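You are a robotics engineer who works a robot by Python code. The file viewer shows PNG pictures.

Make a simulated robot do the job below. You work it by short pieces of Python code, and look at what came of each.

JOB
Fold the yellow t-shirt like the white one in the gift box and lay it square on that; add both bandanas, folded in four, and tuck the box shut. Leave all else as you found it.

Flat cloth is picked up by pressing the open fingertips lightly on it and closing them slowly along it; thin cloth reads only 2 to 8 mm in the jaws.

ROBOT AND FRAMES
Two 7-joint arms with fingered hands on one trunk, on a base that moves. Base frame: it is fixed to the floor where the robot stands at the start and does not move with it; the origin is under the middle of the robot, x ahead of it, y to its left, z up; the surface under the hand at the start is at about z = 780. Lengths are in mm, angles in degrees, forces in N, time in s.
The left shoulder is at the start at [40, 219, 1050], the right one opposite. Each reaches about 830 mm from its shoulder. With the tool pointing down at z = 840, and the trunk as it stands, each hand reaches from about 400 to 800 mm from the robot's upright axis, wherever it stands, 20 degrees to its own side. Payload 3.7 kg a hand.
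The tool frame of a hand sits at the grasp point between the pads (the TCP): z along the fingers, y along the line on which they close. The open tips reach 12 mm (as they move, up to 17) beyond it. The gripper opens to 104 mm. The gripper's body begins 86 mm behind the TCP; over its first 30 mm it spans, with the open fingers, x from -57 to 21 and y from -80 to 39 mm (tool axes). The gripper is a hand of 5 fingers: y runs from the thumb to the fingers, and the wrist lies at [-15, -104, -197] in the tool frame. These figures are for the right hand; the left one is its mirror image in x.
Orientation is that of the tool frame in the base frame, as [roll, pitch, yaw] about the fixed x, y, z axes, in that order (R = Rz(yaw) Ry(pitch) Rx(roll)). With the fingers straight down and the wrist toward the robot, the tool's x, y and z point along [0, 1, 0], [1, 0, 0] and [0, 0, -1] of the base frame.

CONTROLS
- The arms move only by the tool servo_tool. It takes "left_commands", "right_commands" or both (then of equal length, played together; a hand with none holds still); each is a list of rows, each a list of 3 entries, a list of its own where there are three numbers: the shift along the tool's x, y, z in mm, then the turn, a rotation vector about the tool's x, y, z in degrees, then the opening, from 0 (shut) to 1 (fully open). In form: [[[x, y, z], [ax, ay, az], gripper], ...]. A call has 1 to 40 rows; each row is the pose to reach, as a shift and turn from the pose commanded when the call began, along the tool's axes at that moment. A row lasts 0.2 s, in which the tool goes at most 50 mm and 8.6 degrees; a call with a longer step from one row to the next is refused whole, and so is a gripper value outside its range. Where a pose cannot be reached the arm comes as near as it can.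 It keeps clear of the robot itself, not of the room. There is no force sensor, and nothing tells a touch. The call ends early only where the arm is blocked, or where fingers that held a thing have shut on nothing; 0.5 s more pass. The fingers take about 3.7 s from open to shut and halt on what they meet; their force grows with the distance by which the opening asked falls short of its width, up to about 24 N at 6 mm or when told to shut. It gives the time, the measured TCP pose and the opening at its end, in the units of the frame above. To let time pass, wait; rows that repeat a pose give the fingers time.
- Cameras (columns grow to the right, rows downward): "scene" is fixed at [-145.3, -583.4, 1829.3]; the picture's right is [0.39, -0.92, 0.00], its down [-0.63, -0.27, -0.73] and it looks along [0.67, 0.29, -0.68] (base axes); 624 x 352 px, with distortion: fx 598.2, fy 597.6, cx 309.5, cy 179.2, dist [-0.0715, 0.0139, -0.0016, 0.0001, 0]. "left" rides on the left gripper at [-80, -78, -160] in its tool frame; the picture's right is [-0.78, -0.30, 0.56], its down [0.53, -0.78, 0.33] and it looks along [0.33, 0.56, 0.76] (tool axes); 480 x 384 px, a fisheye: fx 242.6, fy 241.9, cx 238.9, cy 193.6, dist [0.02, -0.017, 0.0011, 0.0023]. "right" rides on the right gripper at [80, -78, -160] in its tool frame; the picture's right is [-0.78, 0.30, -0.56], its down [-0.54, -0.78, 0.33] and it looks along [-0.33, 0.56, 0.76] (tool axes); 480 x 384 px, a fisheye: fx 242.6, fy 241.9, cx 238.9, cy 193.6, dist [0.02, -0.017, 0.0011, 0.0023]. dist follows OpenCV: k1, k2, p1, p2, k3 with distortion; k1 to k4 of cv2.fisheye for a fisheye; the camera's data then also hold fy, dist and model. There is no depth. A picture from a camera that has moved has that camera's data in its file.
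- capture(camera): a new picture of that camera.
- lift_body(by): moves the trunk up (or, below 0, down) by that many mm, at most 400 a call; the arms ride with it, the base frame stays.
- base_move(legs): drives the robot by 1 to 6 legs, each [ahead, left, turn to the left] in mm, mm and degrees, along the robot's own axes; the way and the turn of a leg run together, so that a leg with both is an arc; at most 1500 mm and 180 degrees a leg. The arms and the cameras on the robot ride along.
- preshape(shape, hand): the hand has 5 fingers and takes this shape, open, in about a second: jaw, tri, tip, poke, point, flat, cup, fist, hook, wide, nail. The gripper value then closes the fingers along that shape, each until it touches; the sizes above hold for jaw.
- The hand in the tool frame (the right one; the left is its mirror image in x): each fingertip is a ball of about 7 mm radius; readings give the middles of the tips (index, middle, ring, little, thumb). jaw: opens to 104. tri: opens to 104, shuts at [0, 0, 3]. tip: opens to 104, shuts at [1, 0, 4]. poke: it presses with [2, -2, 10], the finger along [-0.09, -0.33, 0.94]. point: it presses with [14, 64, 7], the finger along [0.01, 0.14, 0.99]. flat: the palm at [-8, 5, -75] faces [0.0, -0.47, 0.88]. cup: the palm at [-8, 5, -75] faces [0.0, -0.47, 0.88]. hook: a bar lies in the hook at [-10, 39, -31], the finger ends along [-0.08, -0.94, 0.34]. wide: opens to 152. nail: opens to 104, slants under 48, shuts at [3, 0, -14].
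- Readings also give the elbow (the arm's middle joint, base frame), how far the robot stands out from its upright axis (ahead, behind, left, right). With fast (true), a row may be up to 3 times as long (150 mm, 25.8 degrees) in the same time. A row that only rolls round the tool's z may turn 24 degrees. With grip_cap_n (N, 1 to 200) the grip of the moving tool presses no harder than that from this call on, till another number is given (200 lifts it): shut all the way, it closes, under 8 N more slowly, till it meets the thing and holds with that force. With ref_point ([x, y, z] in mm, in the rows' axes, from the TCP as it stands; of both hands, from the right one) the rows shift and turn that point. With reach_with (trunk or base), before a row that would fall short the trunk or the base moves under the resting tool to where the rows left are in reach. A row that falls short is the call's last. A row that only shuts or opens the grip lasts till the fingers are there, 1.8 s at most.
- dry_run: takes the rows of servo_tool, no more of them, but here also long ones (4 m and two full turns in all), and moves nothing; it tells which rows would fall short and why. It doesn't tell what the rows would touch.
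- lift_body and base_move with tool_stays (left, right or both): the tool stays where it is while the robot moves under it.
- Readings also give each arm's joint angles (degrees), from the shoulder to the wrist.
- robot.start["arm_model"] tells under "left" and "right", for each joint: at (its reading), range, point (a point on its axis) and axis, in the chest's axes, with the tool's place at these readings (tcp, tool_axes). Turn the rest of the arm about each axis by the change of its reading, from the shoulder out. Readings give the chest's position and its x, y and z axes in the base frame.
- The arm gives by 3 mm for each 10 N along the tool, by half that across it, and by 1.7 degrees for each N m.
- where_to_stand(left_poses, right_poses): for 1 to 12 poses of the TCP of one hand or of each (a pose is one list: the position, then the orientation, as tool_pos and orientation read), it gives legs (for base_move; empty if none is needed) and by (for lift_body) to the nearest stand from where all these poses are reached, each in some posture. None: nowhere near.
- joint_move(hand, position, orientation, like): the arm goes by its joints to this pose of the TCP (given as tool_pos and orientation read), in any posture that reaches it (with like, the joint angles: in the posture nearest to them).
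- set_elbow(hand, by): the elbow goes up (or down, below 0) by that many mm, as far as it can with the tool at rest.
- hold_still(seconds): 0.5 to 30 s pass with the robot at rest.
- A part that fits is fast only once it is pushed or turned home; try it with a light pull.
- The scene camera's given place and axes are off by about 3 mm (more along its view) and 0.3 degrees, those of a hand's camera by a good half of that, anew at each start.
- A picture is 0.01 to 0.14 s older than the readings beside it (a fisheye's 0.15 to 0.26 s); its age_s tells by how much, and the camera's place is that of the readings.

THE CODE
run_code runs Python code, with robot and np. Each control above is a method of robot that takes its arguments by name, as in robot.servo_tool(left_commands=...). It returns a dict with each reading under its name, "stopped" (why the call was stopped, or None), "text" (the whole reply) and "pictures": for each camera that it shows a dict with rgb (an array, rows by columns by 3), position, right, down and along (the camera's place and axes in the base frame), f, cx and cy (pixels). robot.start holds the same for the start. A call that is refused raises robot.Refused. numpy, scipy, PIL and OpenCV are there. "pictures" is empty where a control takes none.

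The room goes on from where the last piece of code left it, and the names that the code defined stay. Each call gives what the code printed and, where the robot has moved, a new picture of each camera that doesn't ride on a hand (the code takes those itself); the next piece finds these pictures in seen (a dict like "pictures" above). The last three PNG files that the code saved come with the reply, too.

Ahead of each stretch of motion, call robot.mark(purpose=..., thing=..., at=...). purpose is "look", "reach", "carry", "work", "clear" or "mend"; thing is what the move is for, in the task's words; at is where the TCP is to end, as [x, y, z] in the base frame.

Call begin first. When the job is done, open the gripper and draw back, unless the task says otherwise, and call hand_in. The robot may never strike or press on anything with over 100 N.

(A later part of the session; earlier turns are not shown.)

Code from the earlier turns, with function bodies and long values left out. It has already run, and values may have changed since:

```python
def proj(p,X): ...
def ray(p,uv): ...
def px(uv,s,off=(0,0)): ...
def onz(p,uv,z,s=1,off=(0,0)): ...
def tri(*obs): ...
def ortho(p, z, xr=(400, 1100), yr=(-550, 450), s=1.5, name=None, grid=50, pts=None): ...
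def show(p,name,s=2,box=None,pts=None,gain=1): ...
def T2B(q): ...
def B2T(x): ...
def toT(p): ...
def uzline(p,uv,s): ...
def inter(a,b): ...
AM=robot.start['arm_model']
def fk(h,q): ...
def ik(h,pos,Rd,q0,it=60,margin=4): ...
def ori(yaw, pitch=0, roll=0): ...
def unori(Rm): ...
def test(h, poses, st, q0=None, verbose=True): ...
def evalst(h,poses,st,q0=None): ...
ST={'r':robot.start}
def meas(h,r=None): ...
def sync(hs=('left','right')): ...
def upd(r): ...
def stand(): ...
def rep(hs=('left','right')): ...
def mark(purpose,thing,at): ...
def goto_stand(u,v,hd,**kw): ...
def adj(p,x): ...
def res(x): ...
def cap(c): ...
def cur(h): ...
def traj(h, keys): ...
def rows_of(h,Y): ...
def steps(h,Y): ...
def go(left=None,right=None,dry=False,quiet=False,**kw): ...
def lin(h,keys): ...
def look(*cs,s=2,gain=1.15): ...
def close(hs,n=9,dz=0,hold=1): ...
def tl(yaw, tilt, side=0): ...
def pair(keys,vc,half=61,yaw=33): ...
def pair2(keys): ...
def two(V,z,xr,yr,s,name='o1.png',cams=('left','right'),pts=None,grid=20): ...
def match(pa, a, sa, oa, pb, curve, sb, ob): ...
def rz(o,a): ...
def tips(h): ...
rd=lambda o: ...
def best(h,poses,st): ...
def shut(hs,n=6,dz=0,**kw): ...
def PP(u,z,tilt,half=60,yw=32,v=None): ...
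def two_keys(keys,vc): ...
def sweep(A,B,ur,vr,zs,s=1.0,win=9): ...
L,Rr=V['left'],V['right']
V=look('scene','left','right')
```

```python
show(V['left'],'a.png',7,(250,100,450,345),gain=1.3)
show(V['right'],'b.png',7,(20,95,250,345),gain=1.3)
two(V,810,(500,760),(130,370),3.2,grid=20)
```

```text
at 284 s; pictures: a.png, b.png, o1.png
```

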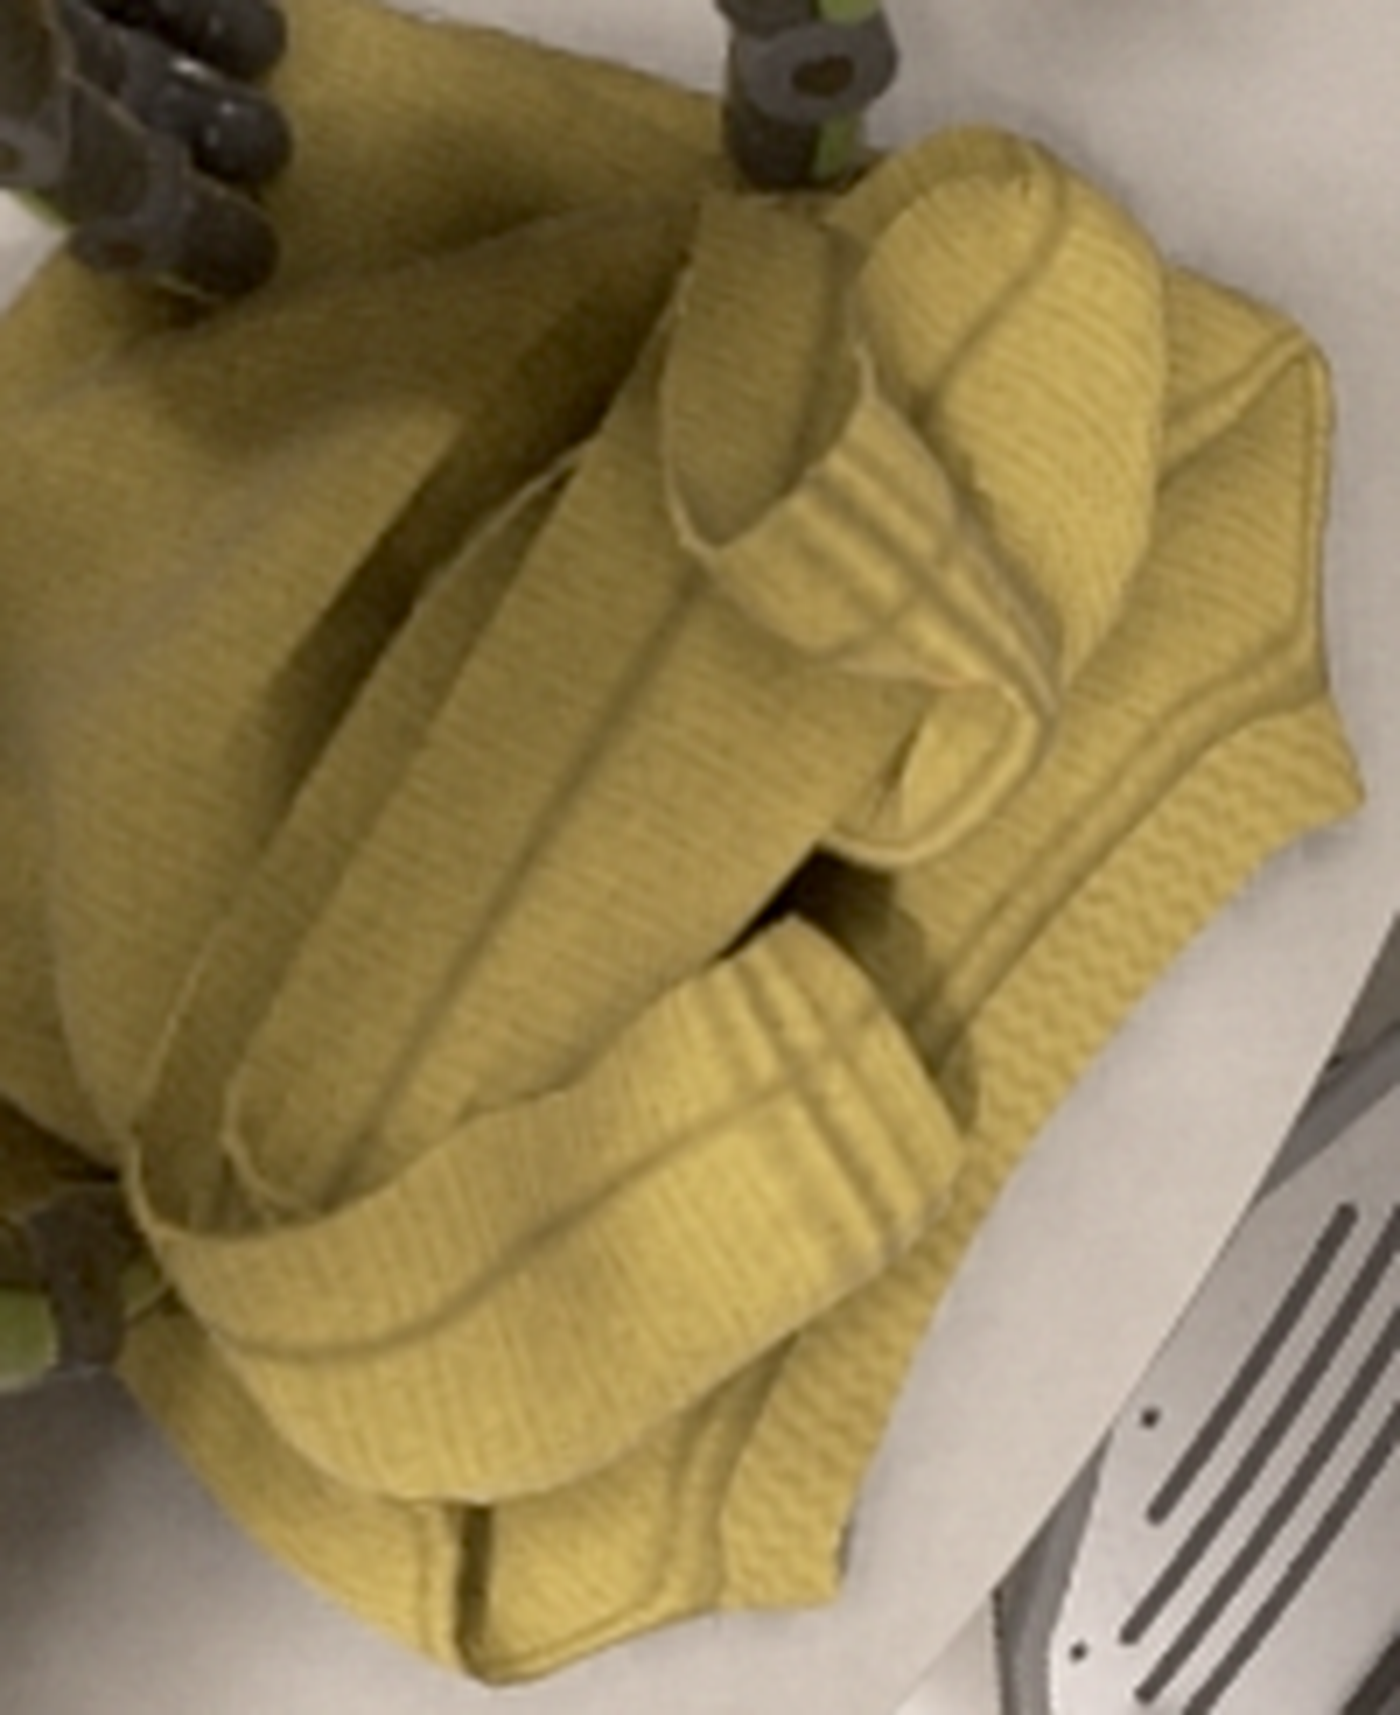

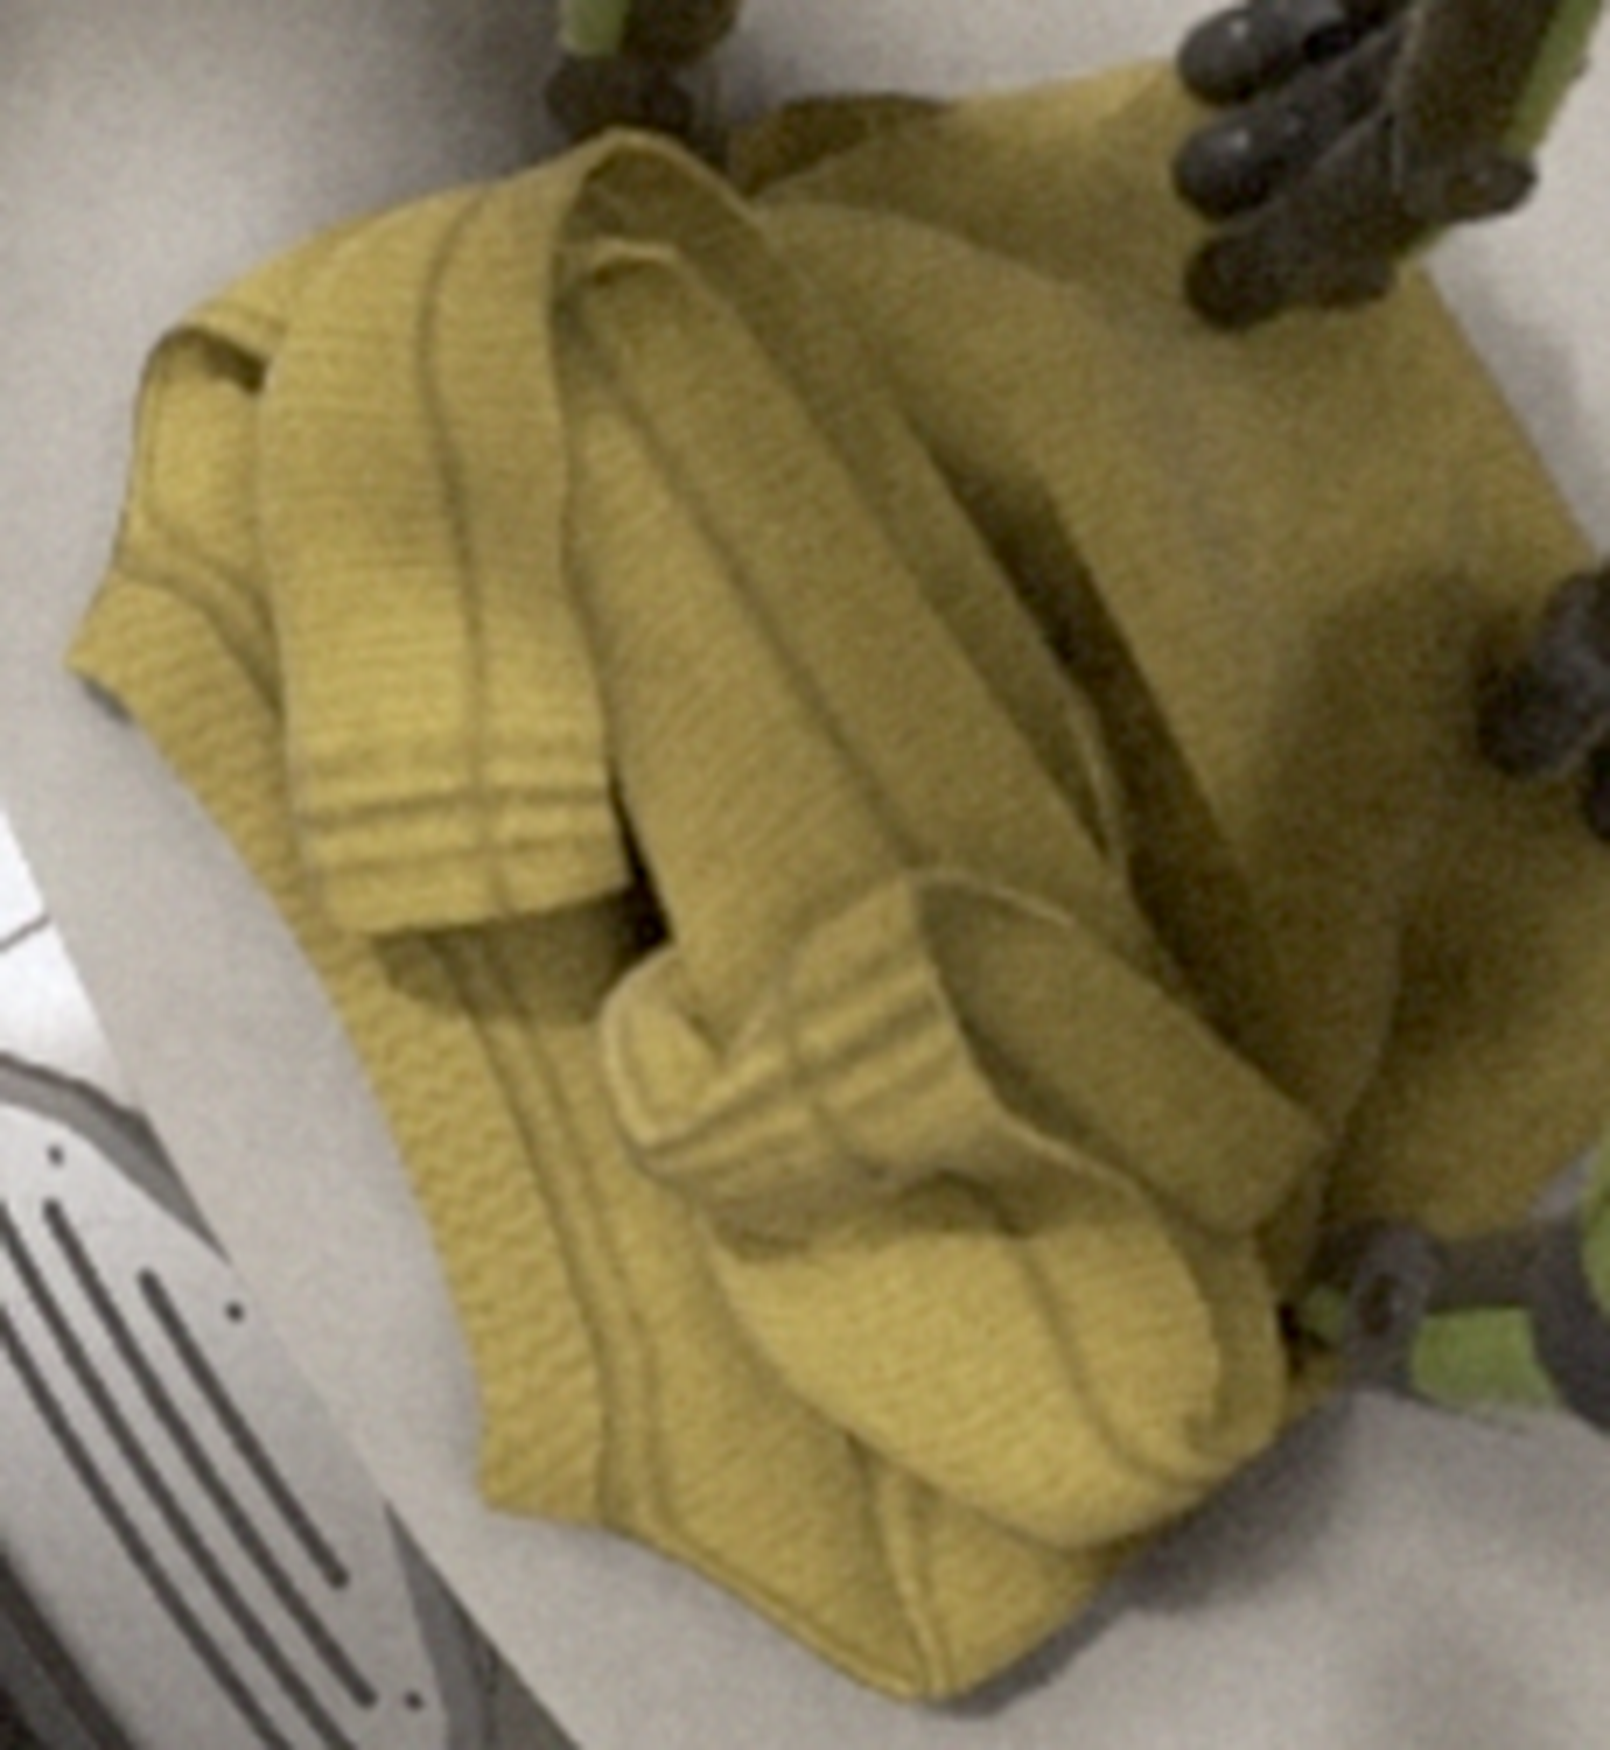

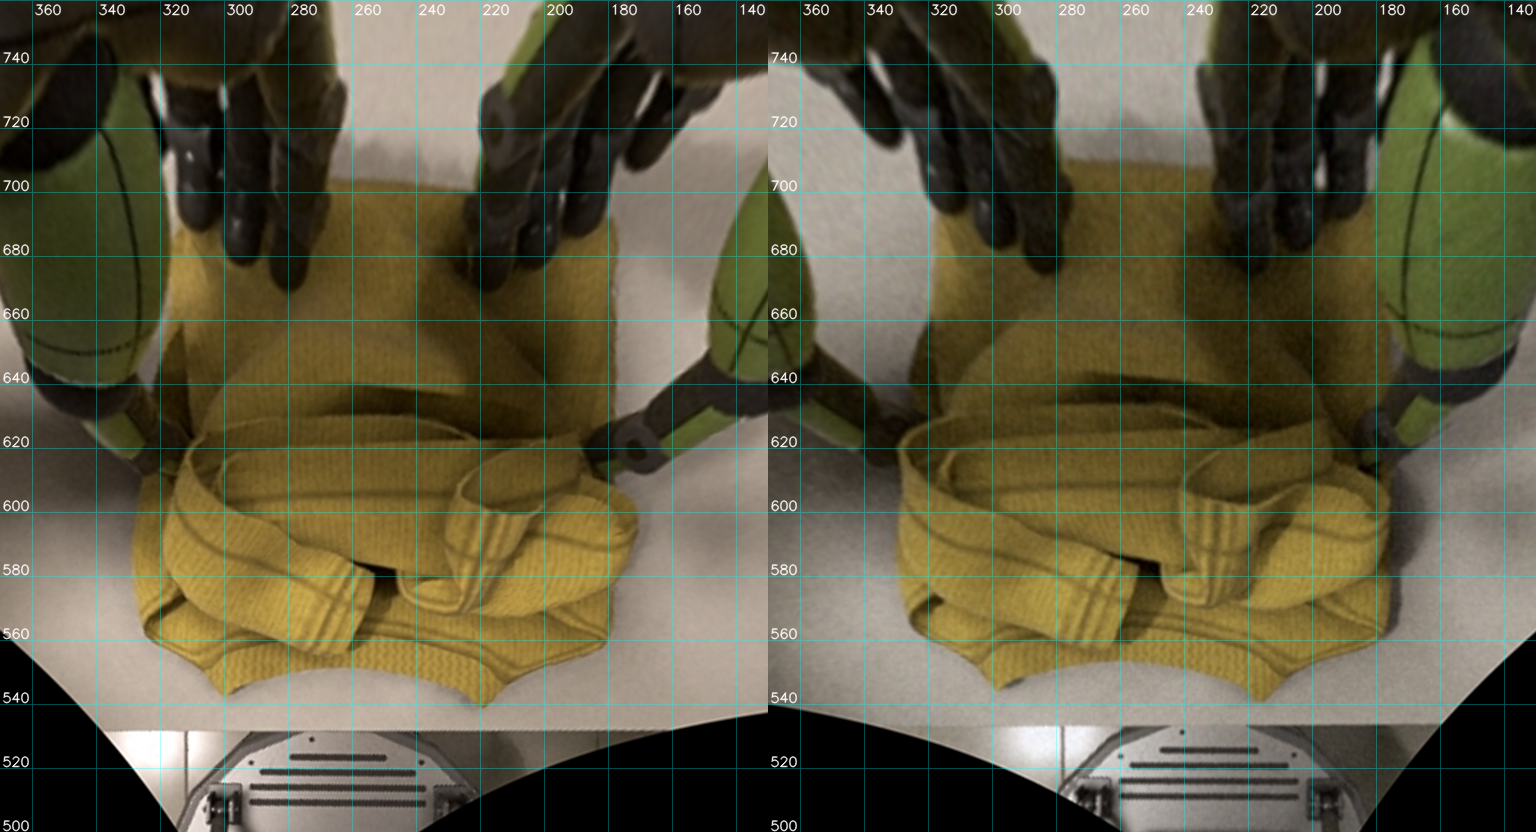

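```python
L=V['left'];R=V['right'];oa=(250,100);ob=(20,95)
for n,a,b in [('Lcorner outer',(135,1150),(620,135)),('Lcorner inner',(232,1140),(640,245)),('L seam hem',(790,920),(630,885)),('L seam fold',(965,1150),(325,925)),('L seam stitch',(810,1075),(485,800)),
 ('R seam hem',(700,545),(910,875)),('R corner',(705,200),(1320,1135)),('R seam stitch',(920,600),(800,1075)),('R seam fold',(1050,715),(640,1150)),('collar L',(840,1600),(65,660)),('collar R',(1362,800),(485,1505)),('sh L',(480,1680),(165,340)),('sh R',(1315,340),(935,1700))]:
    print(n,tri((L,a,7,oa),(R,b,7,ob)))
for a in [(300,800),(400,600),(500,500)]:
    print('outer',match(L,a,7,oa,R,[(760,230),(900,400),(1000,580),(1090,710),(1125,880),(1170,970)],7,ob))
for a in [(300,1000),(400,800),(500,600),(600,420)]:
    print('inner',match(L,a,7,oa,R,[(690,270),(800,430),(900,560),(1000,700),(1100,850),(1170,970)],7,ob))
for a in [(620,1040),(720,950),(820,840),(900,740)]:
    print('lipfold',match(L,a,7,oa,R,[(565,540),(590,680),(620,800),(670,940),(720,1060)],7,ob))
print(tips('left').round());print(tips('right').round())
```

```text
Lcorner outer (array([597.2, 293.9, 864.5]), [0.3, 0.3])
Lcorner inner (array([599.3, 292.2, 849.9]), [0.9, 0.9])
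L seam hem (array([581.8, 253.8, 811.3]), [1.3, 1.3])
L seam fold (array([556.1, 263. , 817.6]), [0.2, 0.2])
L seam stitch (array([571.9, 264.7, 821.2]), [1.8, 1.8])
R seam hem (array([592.9, 237.9, 850. ]), [0.6, 0.6])
R corner (array([617.5, 200.6, 829.4]), [1.7, 1.7])
R seam stitch (array([580.1, 230.5, 837.5]), [1.3, 1.3])
R seam fold (array([567.2, 232.5, 832.6]), [1.1, 1.1])
collar L (array([543.1, 300.2, 806.8]), [1.2, 1.2])
collar R (array([538.9, 214.6, 796.1]), [0.8, 0.8])
sh L (array([564.2, 324.8, 810.5]), [1.2, 1.2])
sh R (array([561.5, 175.3, 801.7]), [1.2, 1.2])
outer ((array([762.8, 263.9, 551. ]), [0.1, 0.1]), array([1100.,  760.]))
outer ((array([638.2, 243.3, 798.6]), [0.0, 0.0]), array([1098.,  751.]))
outer ((array([625.7, 232.4, 815.2]), [0.0, 0.0]), array([1119.,  849.]))
inner ((array([594.1, 279.4, 867.3]), [1.4, 1.4]), array([690., 270.]))
inner ((array([584.2, 266.9, 891.6]), [0.8, 0.8]), array([690., 270.]))
inner ((array([578.1, 259.3, 906.4]), [0.6, 0.6]), array([690., 270.]))
inner ((array([573.9, 254.3, 915.9]), [0.6, 0.6]), array([690., 270.]))
lipfold ((array([591.1, 270.8, 798.8]), [0.0, 0.0]), array([603., 731.]))
lipfold ((array([589.7, 257.6, 788.8]), [0.0, 0.0]), array([647., 875.]))
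lipfold ((array([587.8, 241.7, 782.3]), [0.0, 0.0]), array([ 705., 1024.]))
lipfold ((array([579.6, 236.3, 817.9]), [0.9, 0.9]), array([ 717., 1053.]))
[[686. 283. 800.]
 [695. 297. 801.]
 [703. 312. 805.]
 [710. 323. 816.]
 [626. 323. 802.]]
[[688. 217. 804.]
 [695. 202. 803.]
 [704. 188. 806.]
 [712. 176. 819.]
 [627. 178. 803.]]
at 284 s; pictures: none, as the robot has not moved
```

```python
print(L['position'],R['position'])
S=V['scene']
c=proj(S,np.array([[600,250,810.]]))[0];print(c)
bx=(int(c[0])-50,int(c[1])-40,int(c[0])+60,int(c[1])+30);print(bx)
show(S,'c.png',13,bx,gain=1.4)
```

```text
[550.51392183 270.55363954 964.1       ] [552.34117867 227.77021831 967.5       ]
[158.25283562 204.76270469]
(108, 164, 218, 234)
at 284 s; pictures: c.png
```

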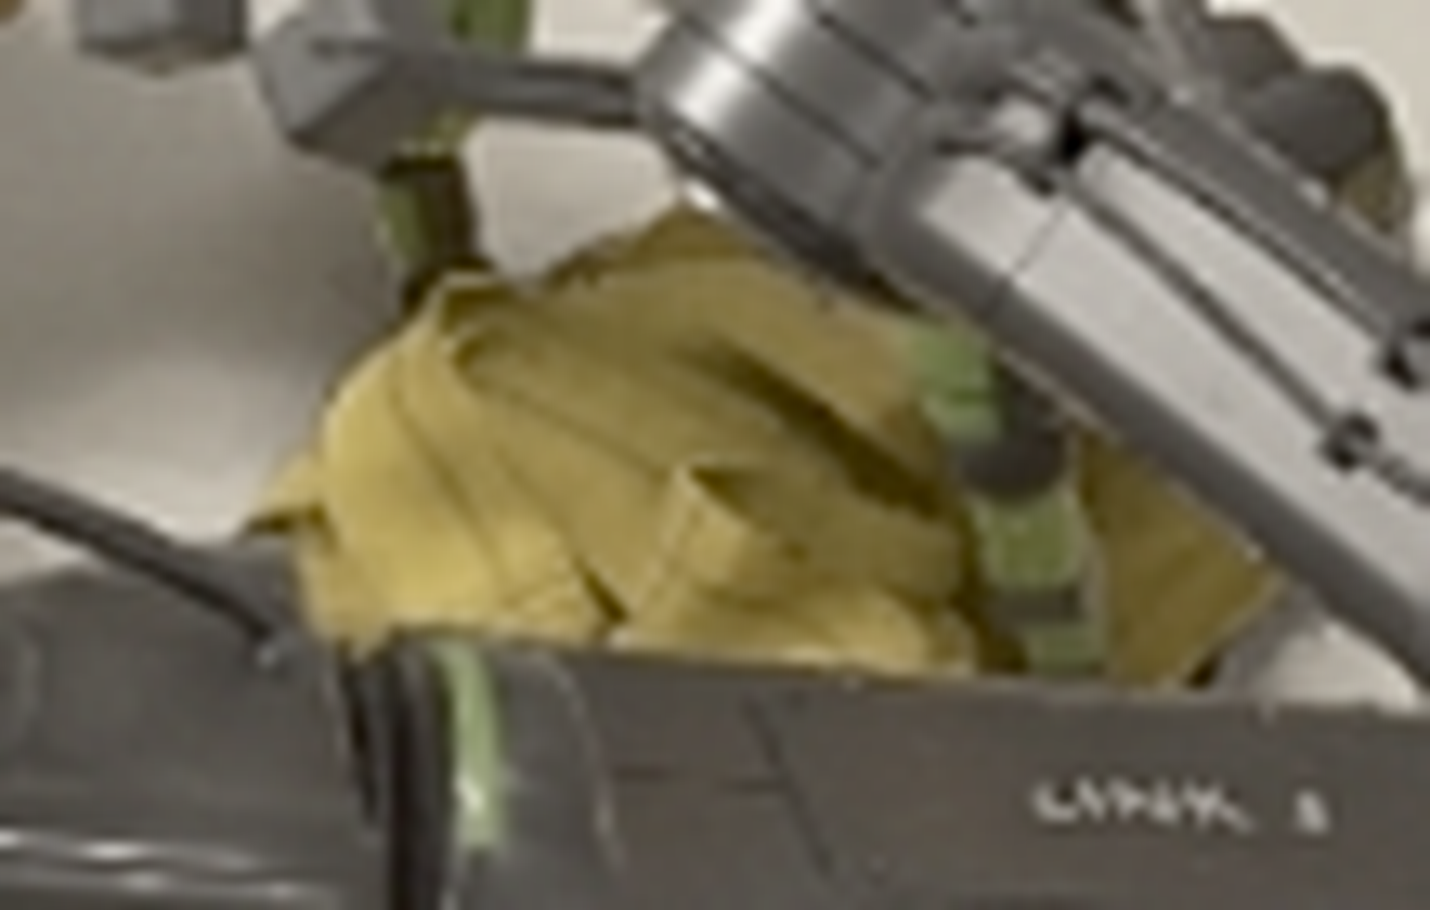

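```python
oc=(108,164)
for n,a,b,c in [('Lcorner outer',(135,1150),(620,135),(450,280)),('Lcorner inner',(232,1140),(640,245),(470,335)),('L seam hem',(790,920),(630,885),(605,620)),
 ('R seam hem',(700,545),(910,875),(688,468)),('R corner',(705,200),(1320,1135),(962,530)),('sh L',(480,1680),(165,340),(250,520))]:
    print(n,tri((L,a,7,oa),(R,b,7,ob),(S,c,13,oc)))
print(proj(S,tips('left')[4:5])[0], (proj(S,tips('left')[4:5])[0]-oc)*13)
```

```text
Lcorner outer (array([603.1, 298.6, 850.2]), [1.7, 3.8, 2.7])
Lcorner inner (array([604.2, 296.4, 836.2]), [1.6, 3.3, 2.1])
L seam hem (array([584.6, 253.6, 799. ]), [2.1, 2.4, 1.4])
R seam hem (array([597.7, 236.1, 837.6]), [2.0, 2.9, 1.5])
R corner (array([623.3, 196.7, 819.7]), [3.1, 2.0, 2.2])
sh L (array([565.6, 328.2, 800.6]), [1.8, 2.4, 2.7])
[144.68385779 189.34641079] [476.89015131 329.5033403 ]
at 284 s; pictures: none, as the robot has not moved
```

```python
print({h:[j for j in AM[h].keys()] for h in AM})
print(AM['right']['range'])
def P2(u,z,tilt,hf,yw,vc=250):
    return [u,vc+hf,z]+tl(-yw,tilt),[u,vc-hf,z]+tl(yw,tilt)
seq=[(657,805,0,55,28),(545,812,0,55,28),(520,800,0,55,28),(480,830,30,58,31),(490,790,60,58,31),(510,788,60,58,31),(530,900,40,58,31),(530,1000,15,58,31),(520,1090,10,58,31)]
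for st in [(60,245,-0.9,1150),(30,245,-0.9,1150),(60,245,-0.9,1220)]:
    print(st)
    test('right',[P2(*s)[1] for s in seq],st,np.array(ST['r']['right_joints']) if 'right_joints' in ST['r'] else None)
print([k for k in ST['r'].keys()])
```

```text
{'left': ['at', 'range', 'point', 'axis', 'slides', 'tcp', 'tool_axes'], 'right': ['at', 'range', 'point', 'axis', 'slides', 'tcp', 'tool_axes']}
[[-66.0, 170.0], [-23.0, 147.0], [-147.0, 147.0], [2.0, 144.0], [-164.0, 164.0], [-115.0, 115.0], [-172.0, 172.0]]
(60, 245, -0.9, 1150)
right [657, 195, 805, np.float64(28.0), np.float64(-0.0), np.float64(0.0)] err 0.0 [ 50.  15. -49.  74.  36. -65.  13.] elbow [340. -42. 960.] wrist [ 572.  133. 1002.]
right [545, 195, 812, np.float64(28.0), np.float64(-0.0), np.float64(0.0)] err 0.0 [ 38.  24. -51. 105.  30. -76.  27.] elbow [288. -91. 928.] wrist [ 460.  133. 1009.]
right [520, 195, 800, np.float64(28.0), np.float64(-0.0), np.float64(0.0)] err 0.0 [ 35.  26. -52. 109.  27. -76.  29.] elbow [273. -99. 919.] wrist [435. 133. 997.]
right [480, 192, 830, np.float64(34.75345774634007), np.float64(25.377708569438184), np.float64(-16.56023378782987)] err 0.0 [ 19.  34. -58. 128. -14. -62.  37.] elbow [ 193. -136.  897.] wrist [311. 125. 960.]
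right [490, 192, 790, np.float64(50.234812615847346), np.float64(47.93016109430372), np.float64(-41.735262666325426)] err 0.0 [ -2.  27. -51. 108. -86. -35.  75.] elbow [  98. -102.  861.] wrist [278. 125. 818.]
right [510, 192, 788, np.float64(50.234812615847346), np.float64(47.93016109430372), np.float64(-41.735262666325426)] err 0.0 [  1.  26. -51. 105. -85. -34.  76.] elbow [112. -97. 859.] wrist [298. 125. 816.]
right [530, 192, 900, np.float64(38.10949620031122), np.float64(33.43403216526391), np.float64(-23.37246829857477)] err 0.0 [ 22.  29. -50. 128. -13. -60.  29.] elbow [ 212. -116.  892.] wrist [341. 125. 999.]
right [530, 192, 1000, np.float64(31.88395395191006), np.float64(12.817787486825654), np.float64(-7.857417864249613)] err 0.0 [ 49.  20. -39. 124.  31. -97.  24.] elbow [333. -76. 966.] wrist [ 400.  125. 1169.]
right [520, 192, 1090, np.float64(31.388613510280877), np.float64(8.560029830319488), np.float64(-5.1890882160685035)] err 0.0 [  69.   20.  -39.  119.   49. -107.   32.] elbow [ 381.  -74. 1056.] wrist [ 405.  125. 1270.]
(30, 245, -0.9, 1150)
right [657, 195, 805, np.float64(28.0), np.float64(-0.0), np.float64(0.0)] err 0.1 [ 53.  11. -49.  64.  39. -61.   8.] elbow [325. -24. 975.] wrist [ 572.  133. 1002.]
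right [545, 195, 812, np.float64(28.0), np.float64(-0.0), np.float64(0.0)] err 0.0 [ 42.  22. -51.  98.  32. -73.  24.] elbow [273. -81. 936.] wrist [ 460.  133. 1009.]
right [520, 195, 800, np.float64(28.0), np.float64(-0.0), np.float64(0.0)] err 0.0 [ 38.  24. -52. 102.  29. -73.  26.] elbow [258. -90. 927.] wrist [435. 133. 997.]
right [480, 192, 830, np.float64(34.75345774634007), np.float64(25.377708569438184), np.float64(-16.56023378782987)] err 0.0 [ 22.  32. -57. 123. -10. -60.  36.] elbow [ 179. -130.  899.] wrist [311. 125. 960.]
right [490, 192, 790, np.float64(50.234812615847346), np.float64(47.93016109430372), np.float64(-41.735262666325426)] err 0.0 [ -1.  23. -46. 104. -86. -29.  75.] elbow [ 74. -82. 853.] wrist [278. 125. 818.]
right [510, 192, 788, np.float64(50.234812615847346), np.float64(47.93016109430372), np.float64(-41.735262666325426)] err 0.0 [  2.  22. -46. 101. -85. -28.  76.] elbow [ 89. -78. 852.] wrist [298. 125. 816.]
right [530, 192, 900, np.float64(38.10949620031122), np.float64(33.43403216526391), np.float64(-23.37246829857477)] err 0.2 [ 24.  27. -48. 122. -10. -57.  26.] elbow [ 195. -107.  894.] wrist [341. 125. 999.]
right [530, 192, 1000, np.float64(31.88395395191006), np.float64(12.817787486825654), np.float64(-7.857417864249613)] err 0.0 [ 51.  20. -39. 118.  32. -93.  22.] elbow [309. -75. 975.] wrist [ 400.  125. 1169.]
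right [520, 192, 1090, np.float64(31.388613510280877), np.float64(8.560029830319488), np.float64(-5.1890882160685035)] err 0.0 [  66.   16.  -35.  112.   44. -106.   25.] elbow [ 353.  -53. 1043.] wrist [ 405.  125. 1270.]
(60, 245, -0.9, 1220)
right [657, 195, 805, np.float64(28.0), np.float64(-0.0), np.float64(0.0)] err 0.0 [ 45.  11. -48.  66.  33. -55.   8.] elbow [ 324.  -25. 1007.] wrist [ 572.  133. 1002.]
right [545, 195, 812, np.float64(28.0), np.float64(-0.0), np.float64(0.0)] err 0.0 [ 31.  22. -50.  97.  24. -66.  23.] elbow [260. -79. 971.] wrist [ 460.  133. 1009.]
right [520, 195, 800, np.float64(28.0), np.float64(-0.0), np.float64(0.0)] err 0.0 [ 27.  23. -51. 101.  21. -66.  25.] elbow [242. -86. 963.] wrist [435. 133. 997.]
right [480, 192, 830, np.float64(34.75345774634007), np.float64(25.377708569438184), np.float64(-16.56023378782987)] err 0.0 [  8.  29. -53. 117. -22. -49.  36.] elbow [ 145. -116.  942.] wrist [311. 125. 960.]
right [490, 192, 790, np.float64(50.234812615847346), np.float64(47.93016109430372), np.float64(-41.735262666325426)] err 0.1 [  -8.   17.  -40.   92. -121.  -28.  104.] elbow [ 64. -51. 915.] wrist [278. 125. 818.]
right [510, 192, 788, np.float64(50.234812615847346), np.float64(47.93016109430372), np.float64(-41.735262666325426)] err 0.0 [  -5.   16.  -41.   89. -119.  -28.  104.] elbow [ 83. -49. 913.] wrist [298. 125. 816.]
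right [530, 192, 900, np.float64(38.10949620031122), np.float64(33.43403216526391), np.float64(-23.37246829857477)] err 0.0 [ -4.   7. -26. 119.  -8. -40.  -8.] elbow [ 93.  -1. 904.] wrist [341. 125. 999.]
right [530, 192, 1000, np.float64(31.88395395191006), np.float64(12.817787486825654), np.float64(-7.857417864249613)] err 0.0 [ 24.  -0. -22. 124.   9. -95.  -5.] elbow [243.  34. 939.] wrist [ 400.  125. 1169.]
right [520, 192, 1090, np.float64(31.388613510280877), np.float64(8.560029830319488), np.float64(-5.1890882160685035)] err 0.0 [  54.   18.  -37.  123.   37. -104.   26.] elbow [ 350.  -66. 1054.] wrist [ 405.  125. 1270.]
['stopped', 'text', 'time_s', 'left_tool_pos', 'left_orientation', 'left_width', 'left_shape', 'left_fingertips', 'left_joint angles', 'left_elbow', 'right_tool_pos', 'right_orientation', 'right_width', 'right_shape', 'right_fingertips', 'right_joint angles', 'right_elbow', 'trunk travel left (down, up)', 'robot x, y, heading', 'stands out', 'chest position', 'chest axes', 'pictures', 'arm_model', "left joints allow a turn about the tool's z of", "right joints allow a turn about the tool's z of", 'stopped in row 3 (left hand)', 'left hand out of reach, approached as far as the arm can']
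at 284 s; pictures: none, as the robot has not moved
```

```python
mark('work','yellow t-shirt',[659,195,807])
r=goto_stand(62,244.8+2.6,-0.9,tool_stays='both'); print(r['stopped']); rep()
V=look('scene','left','right')
two(V,800,(500,760),(130,370),3.2,grid=20)
```

```text
None
t 288.0 stopped None stand [ 6.3400e+01  2.4440e+02 -8.0000e-01  1.1507e+03]
  left [658.5 305.1 804.6] [-28.   -0.3   0.2] w 56.1 | meas-cmd [0. 0. 0.] q [ 73  27 -91  79  55 -47  36] elb [ 387.  587. 1066.]
  right [660.  195.  807.5] [28.1  0.2  0.1] w 56.4 | meas-cmd [0. 0. 0.] q [ 70  24 -85  77  54 -50  33] elb [ 380.  -86. 1049.]
at 288 s; pictures: scene, left.png, right.png, o1.png
```

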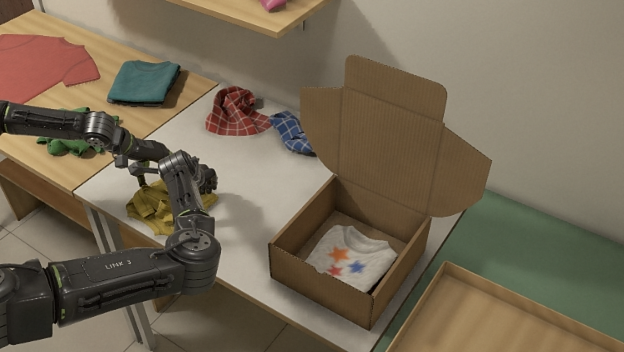

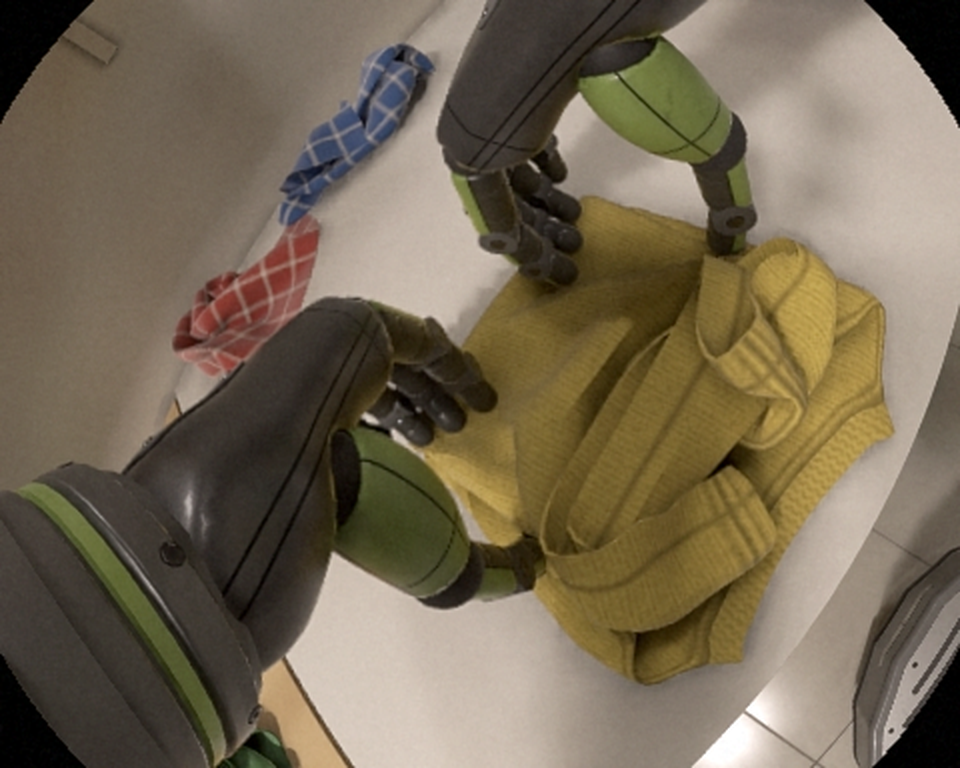

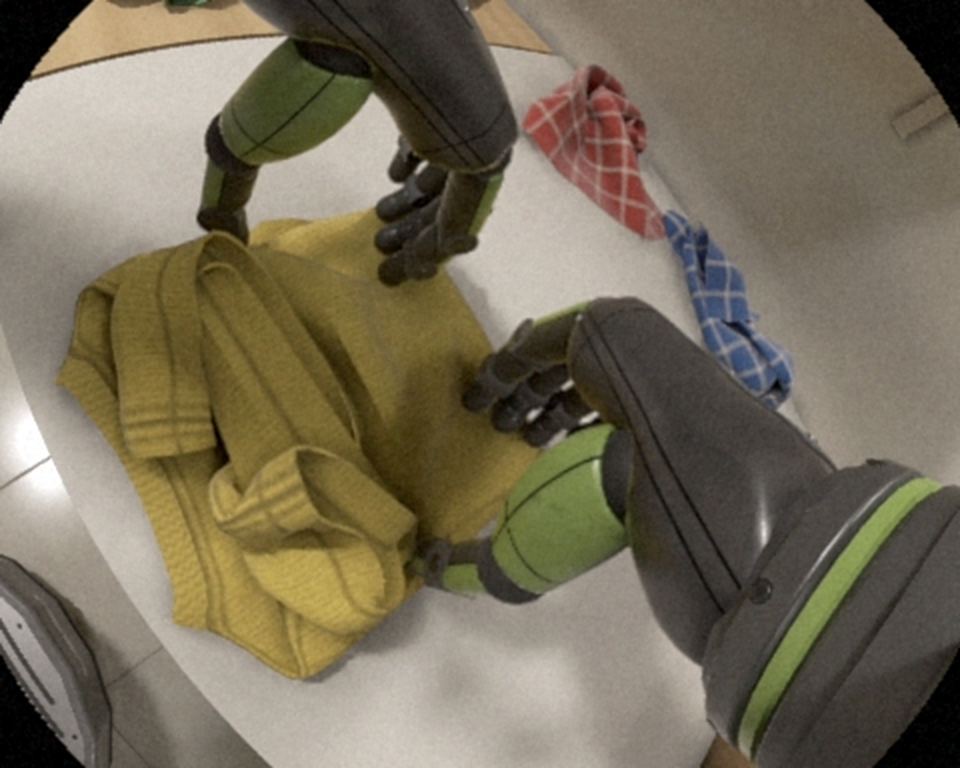

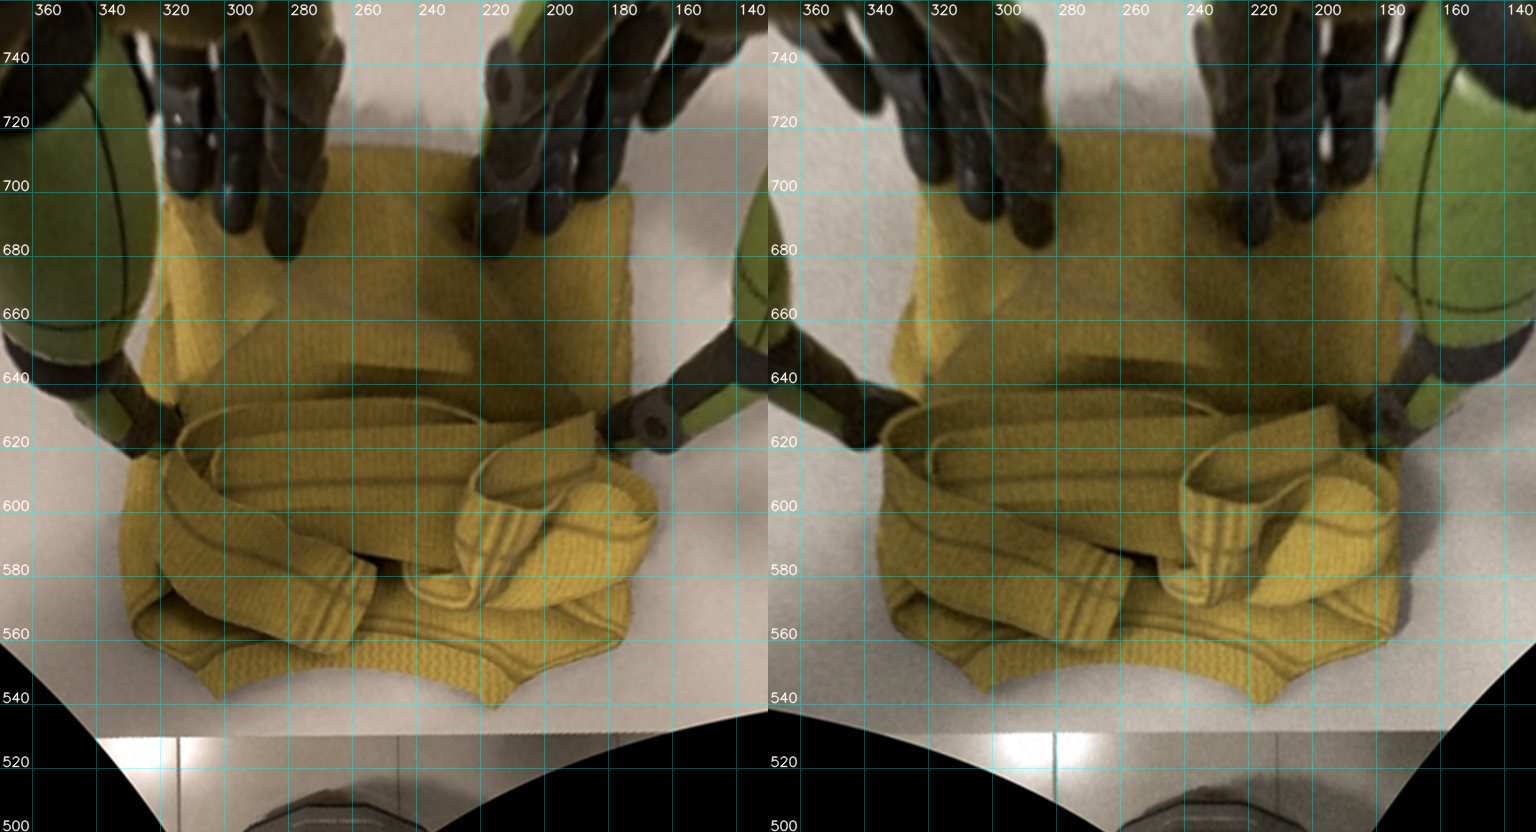

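```python
mark('work','yellow t-shirt',[585,195,819])
go(**two_keys([(2,648,817,0,.55,55,28),(4,615,818,0,.55,55,28),(6,585,820,0,.55,55,28)],250))
V=look('scene','left','right')
two(V,805,(480,760),(130,370),3.2,grid=20)
```

```text
t 289.8 stopped None stand [ 6.3400e+01  2.4440e+02 -8.0000e-01  1.1507e+03]
  left [584.4 304.5 818.7] [-28.    0.2  -0.1] w 56.1 | meas-cmd [ 0.4 -0.5 -0.3] q [ 71  35 -90 100  45 -55  50] elb [ 366.  626. 1063.]
  right [586.2 194.4 820.2] [28.  -0.1  0.1] w 56.4 | meas-cmd [ 0.2 -0.6 -0.8] q [ 67  32 -84  98  45 -58  46] elb [ 360. -125. 1045.]
  wall 24s
at 290 s; pictures: scene, left.png, right.png, o1.png
```

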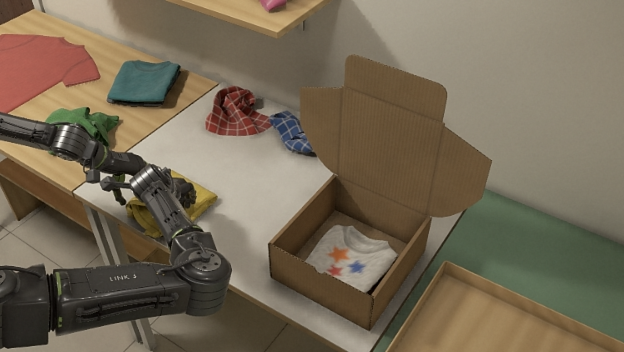

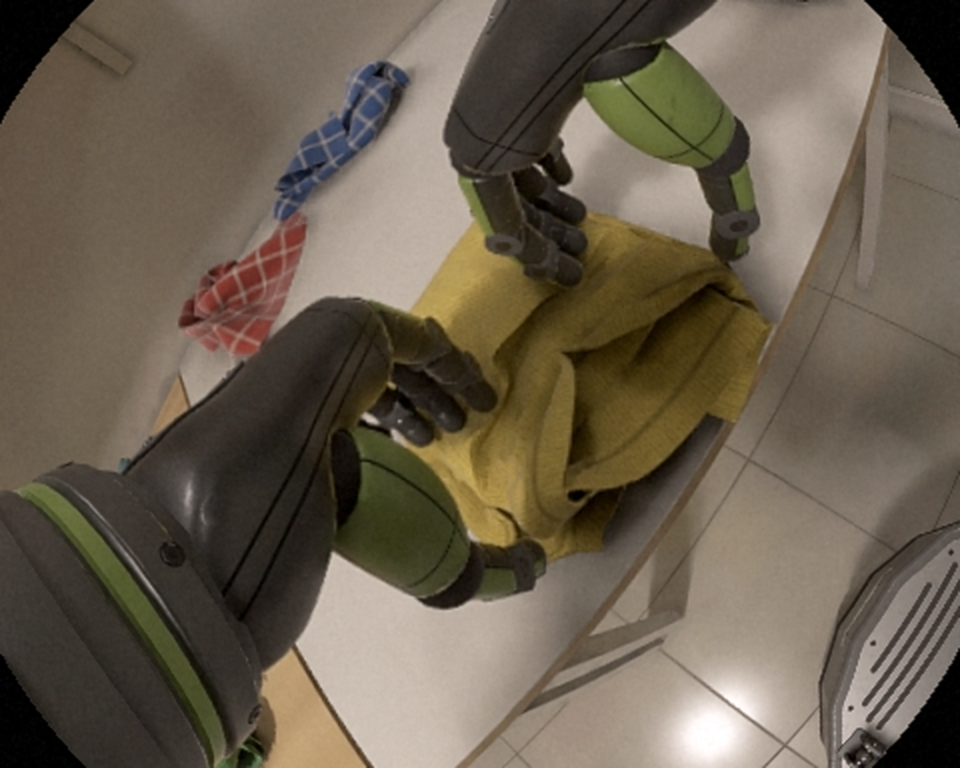

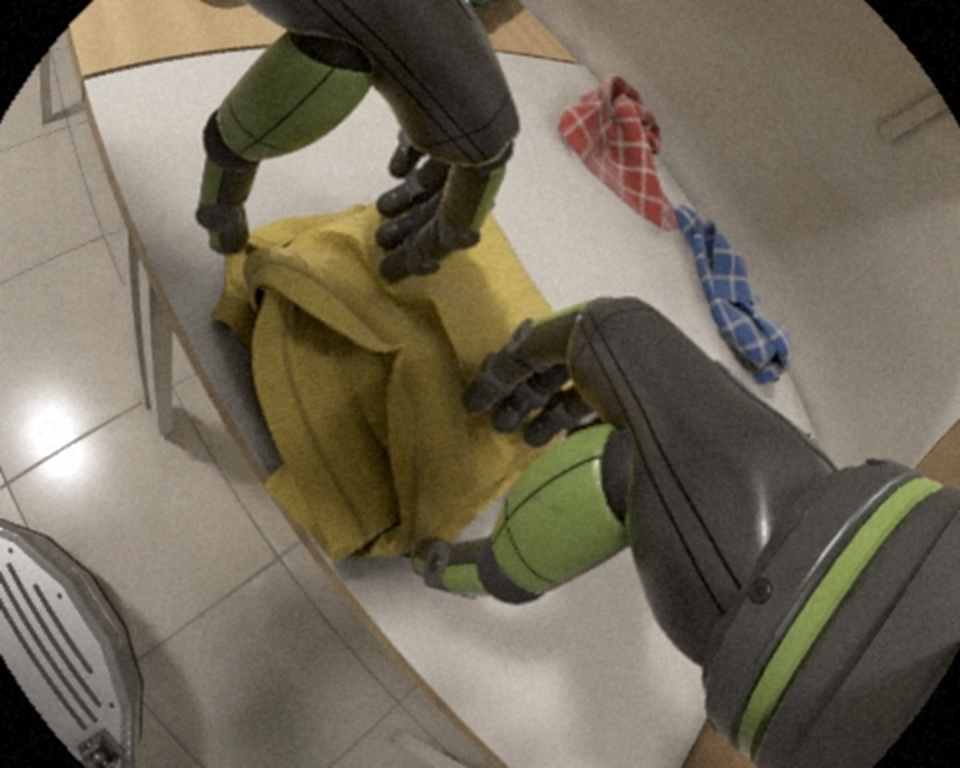

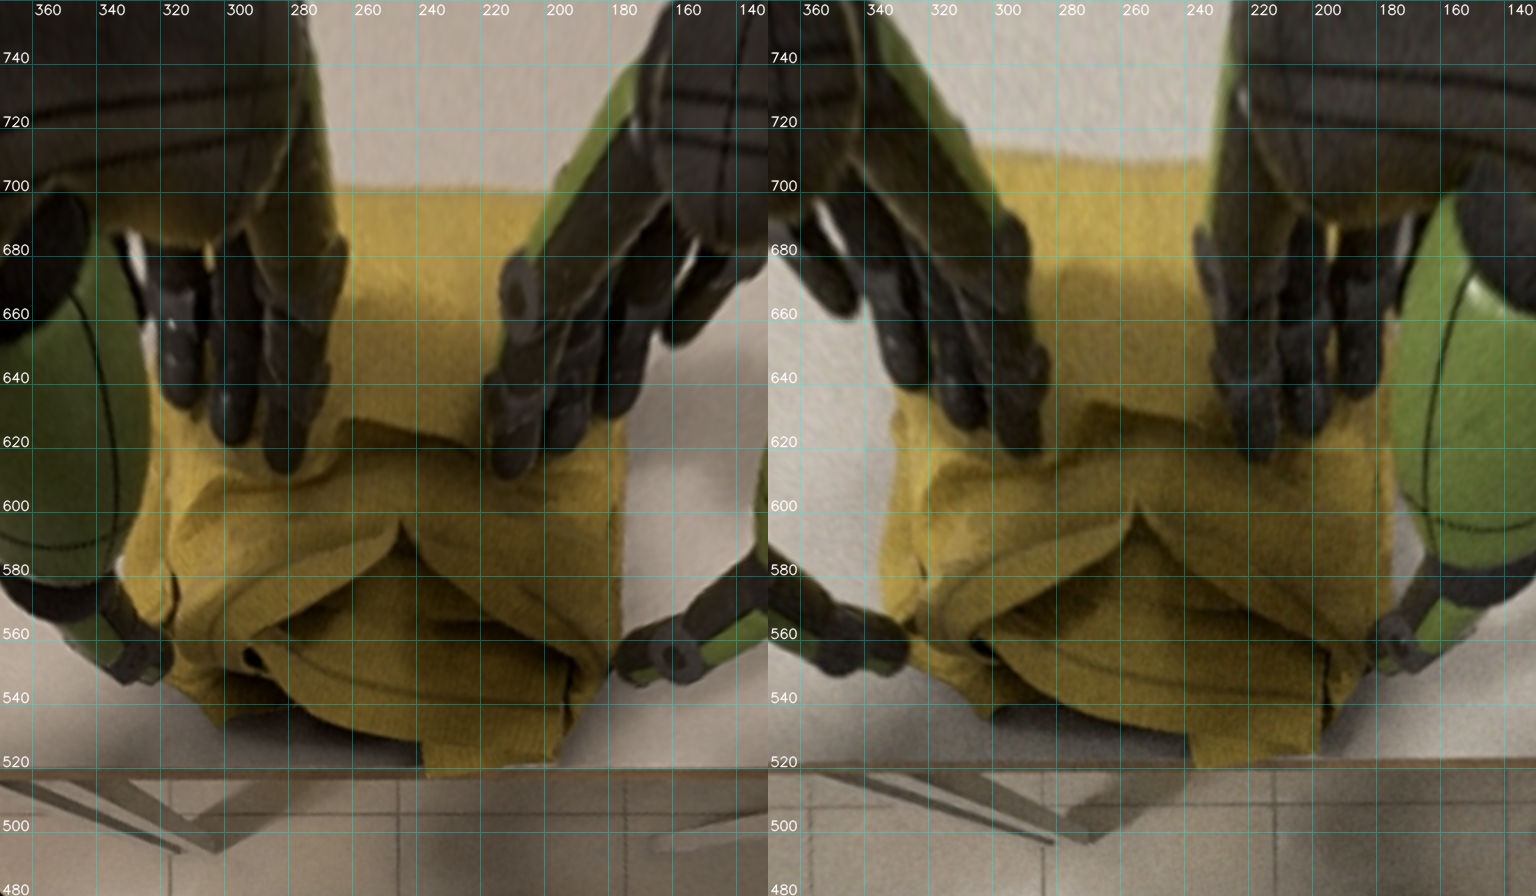

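```python
L=V['left'];R=V['right'];S=V['scene']
show(L,'a.png',7,(200,90,400,300),gain=1.7)
show(R,'b.png',7,(90,85,290,295),gain=1.7)
show(S,'c.png',13,(108,164,228,254),gain=1.5)
print(L['position'],R['position'])
```

```text
[477.71456924 270.9943917  978.6       ] [479.27228089 228.56782532 981.6       ]
at 290 s; pictures: a.png, b.png, c.png
```

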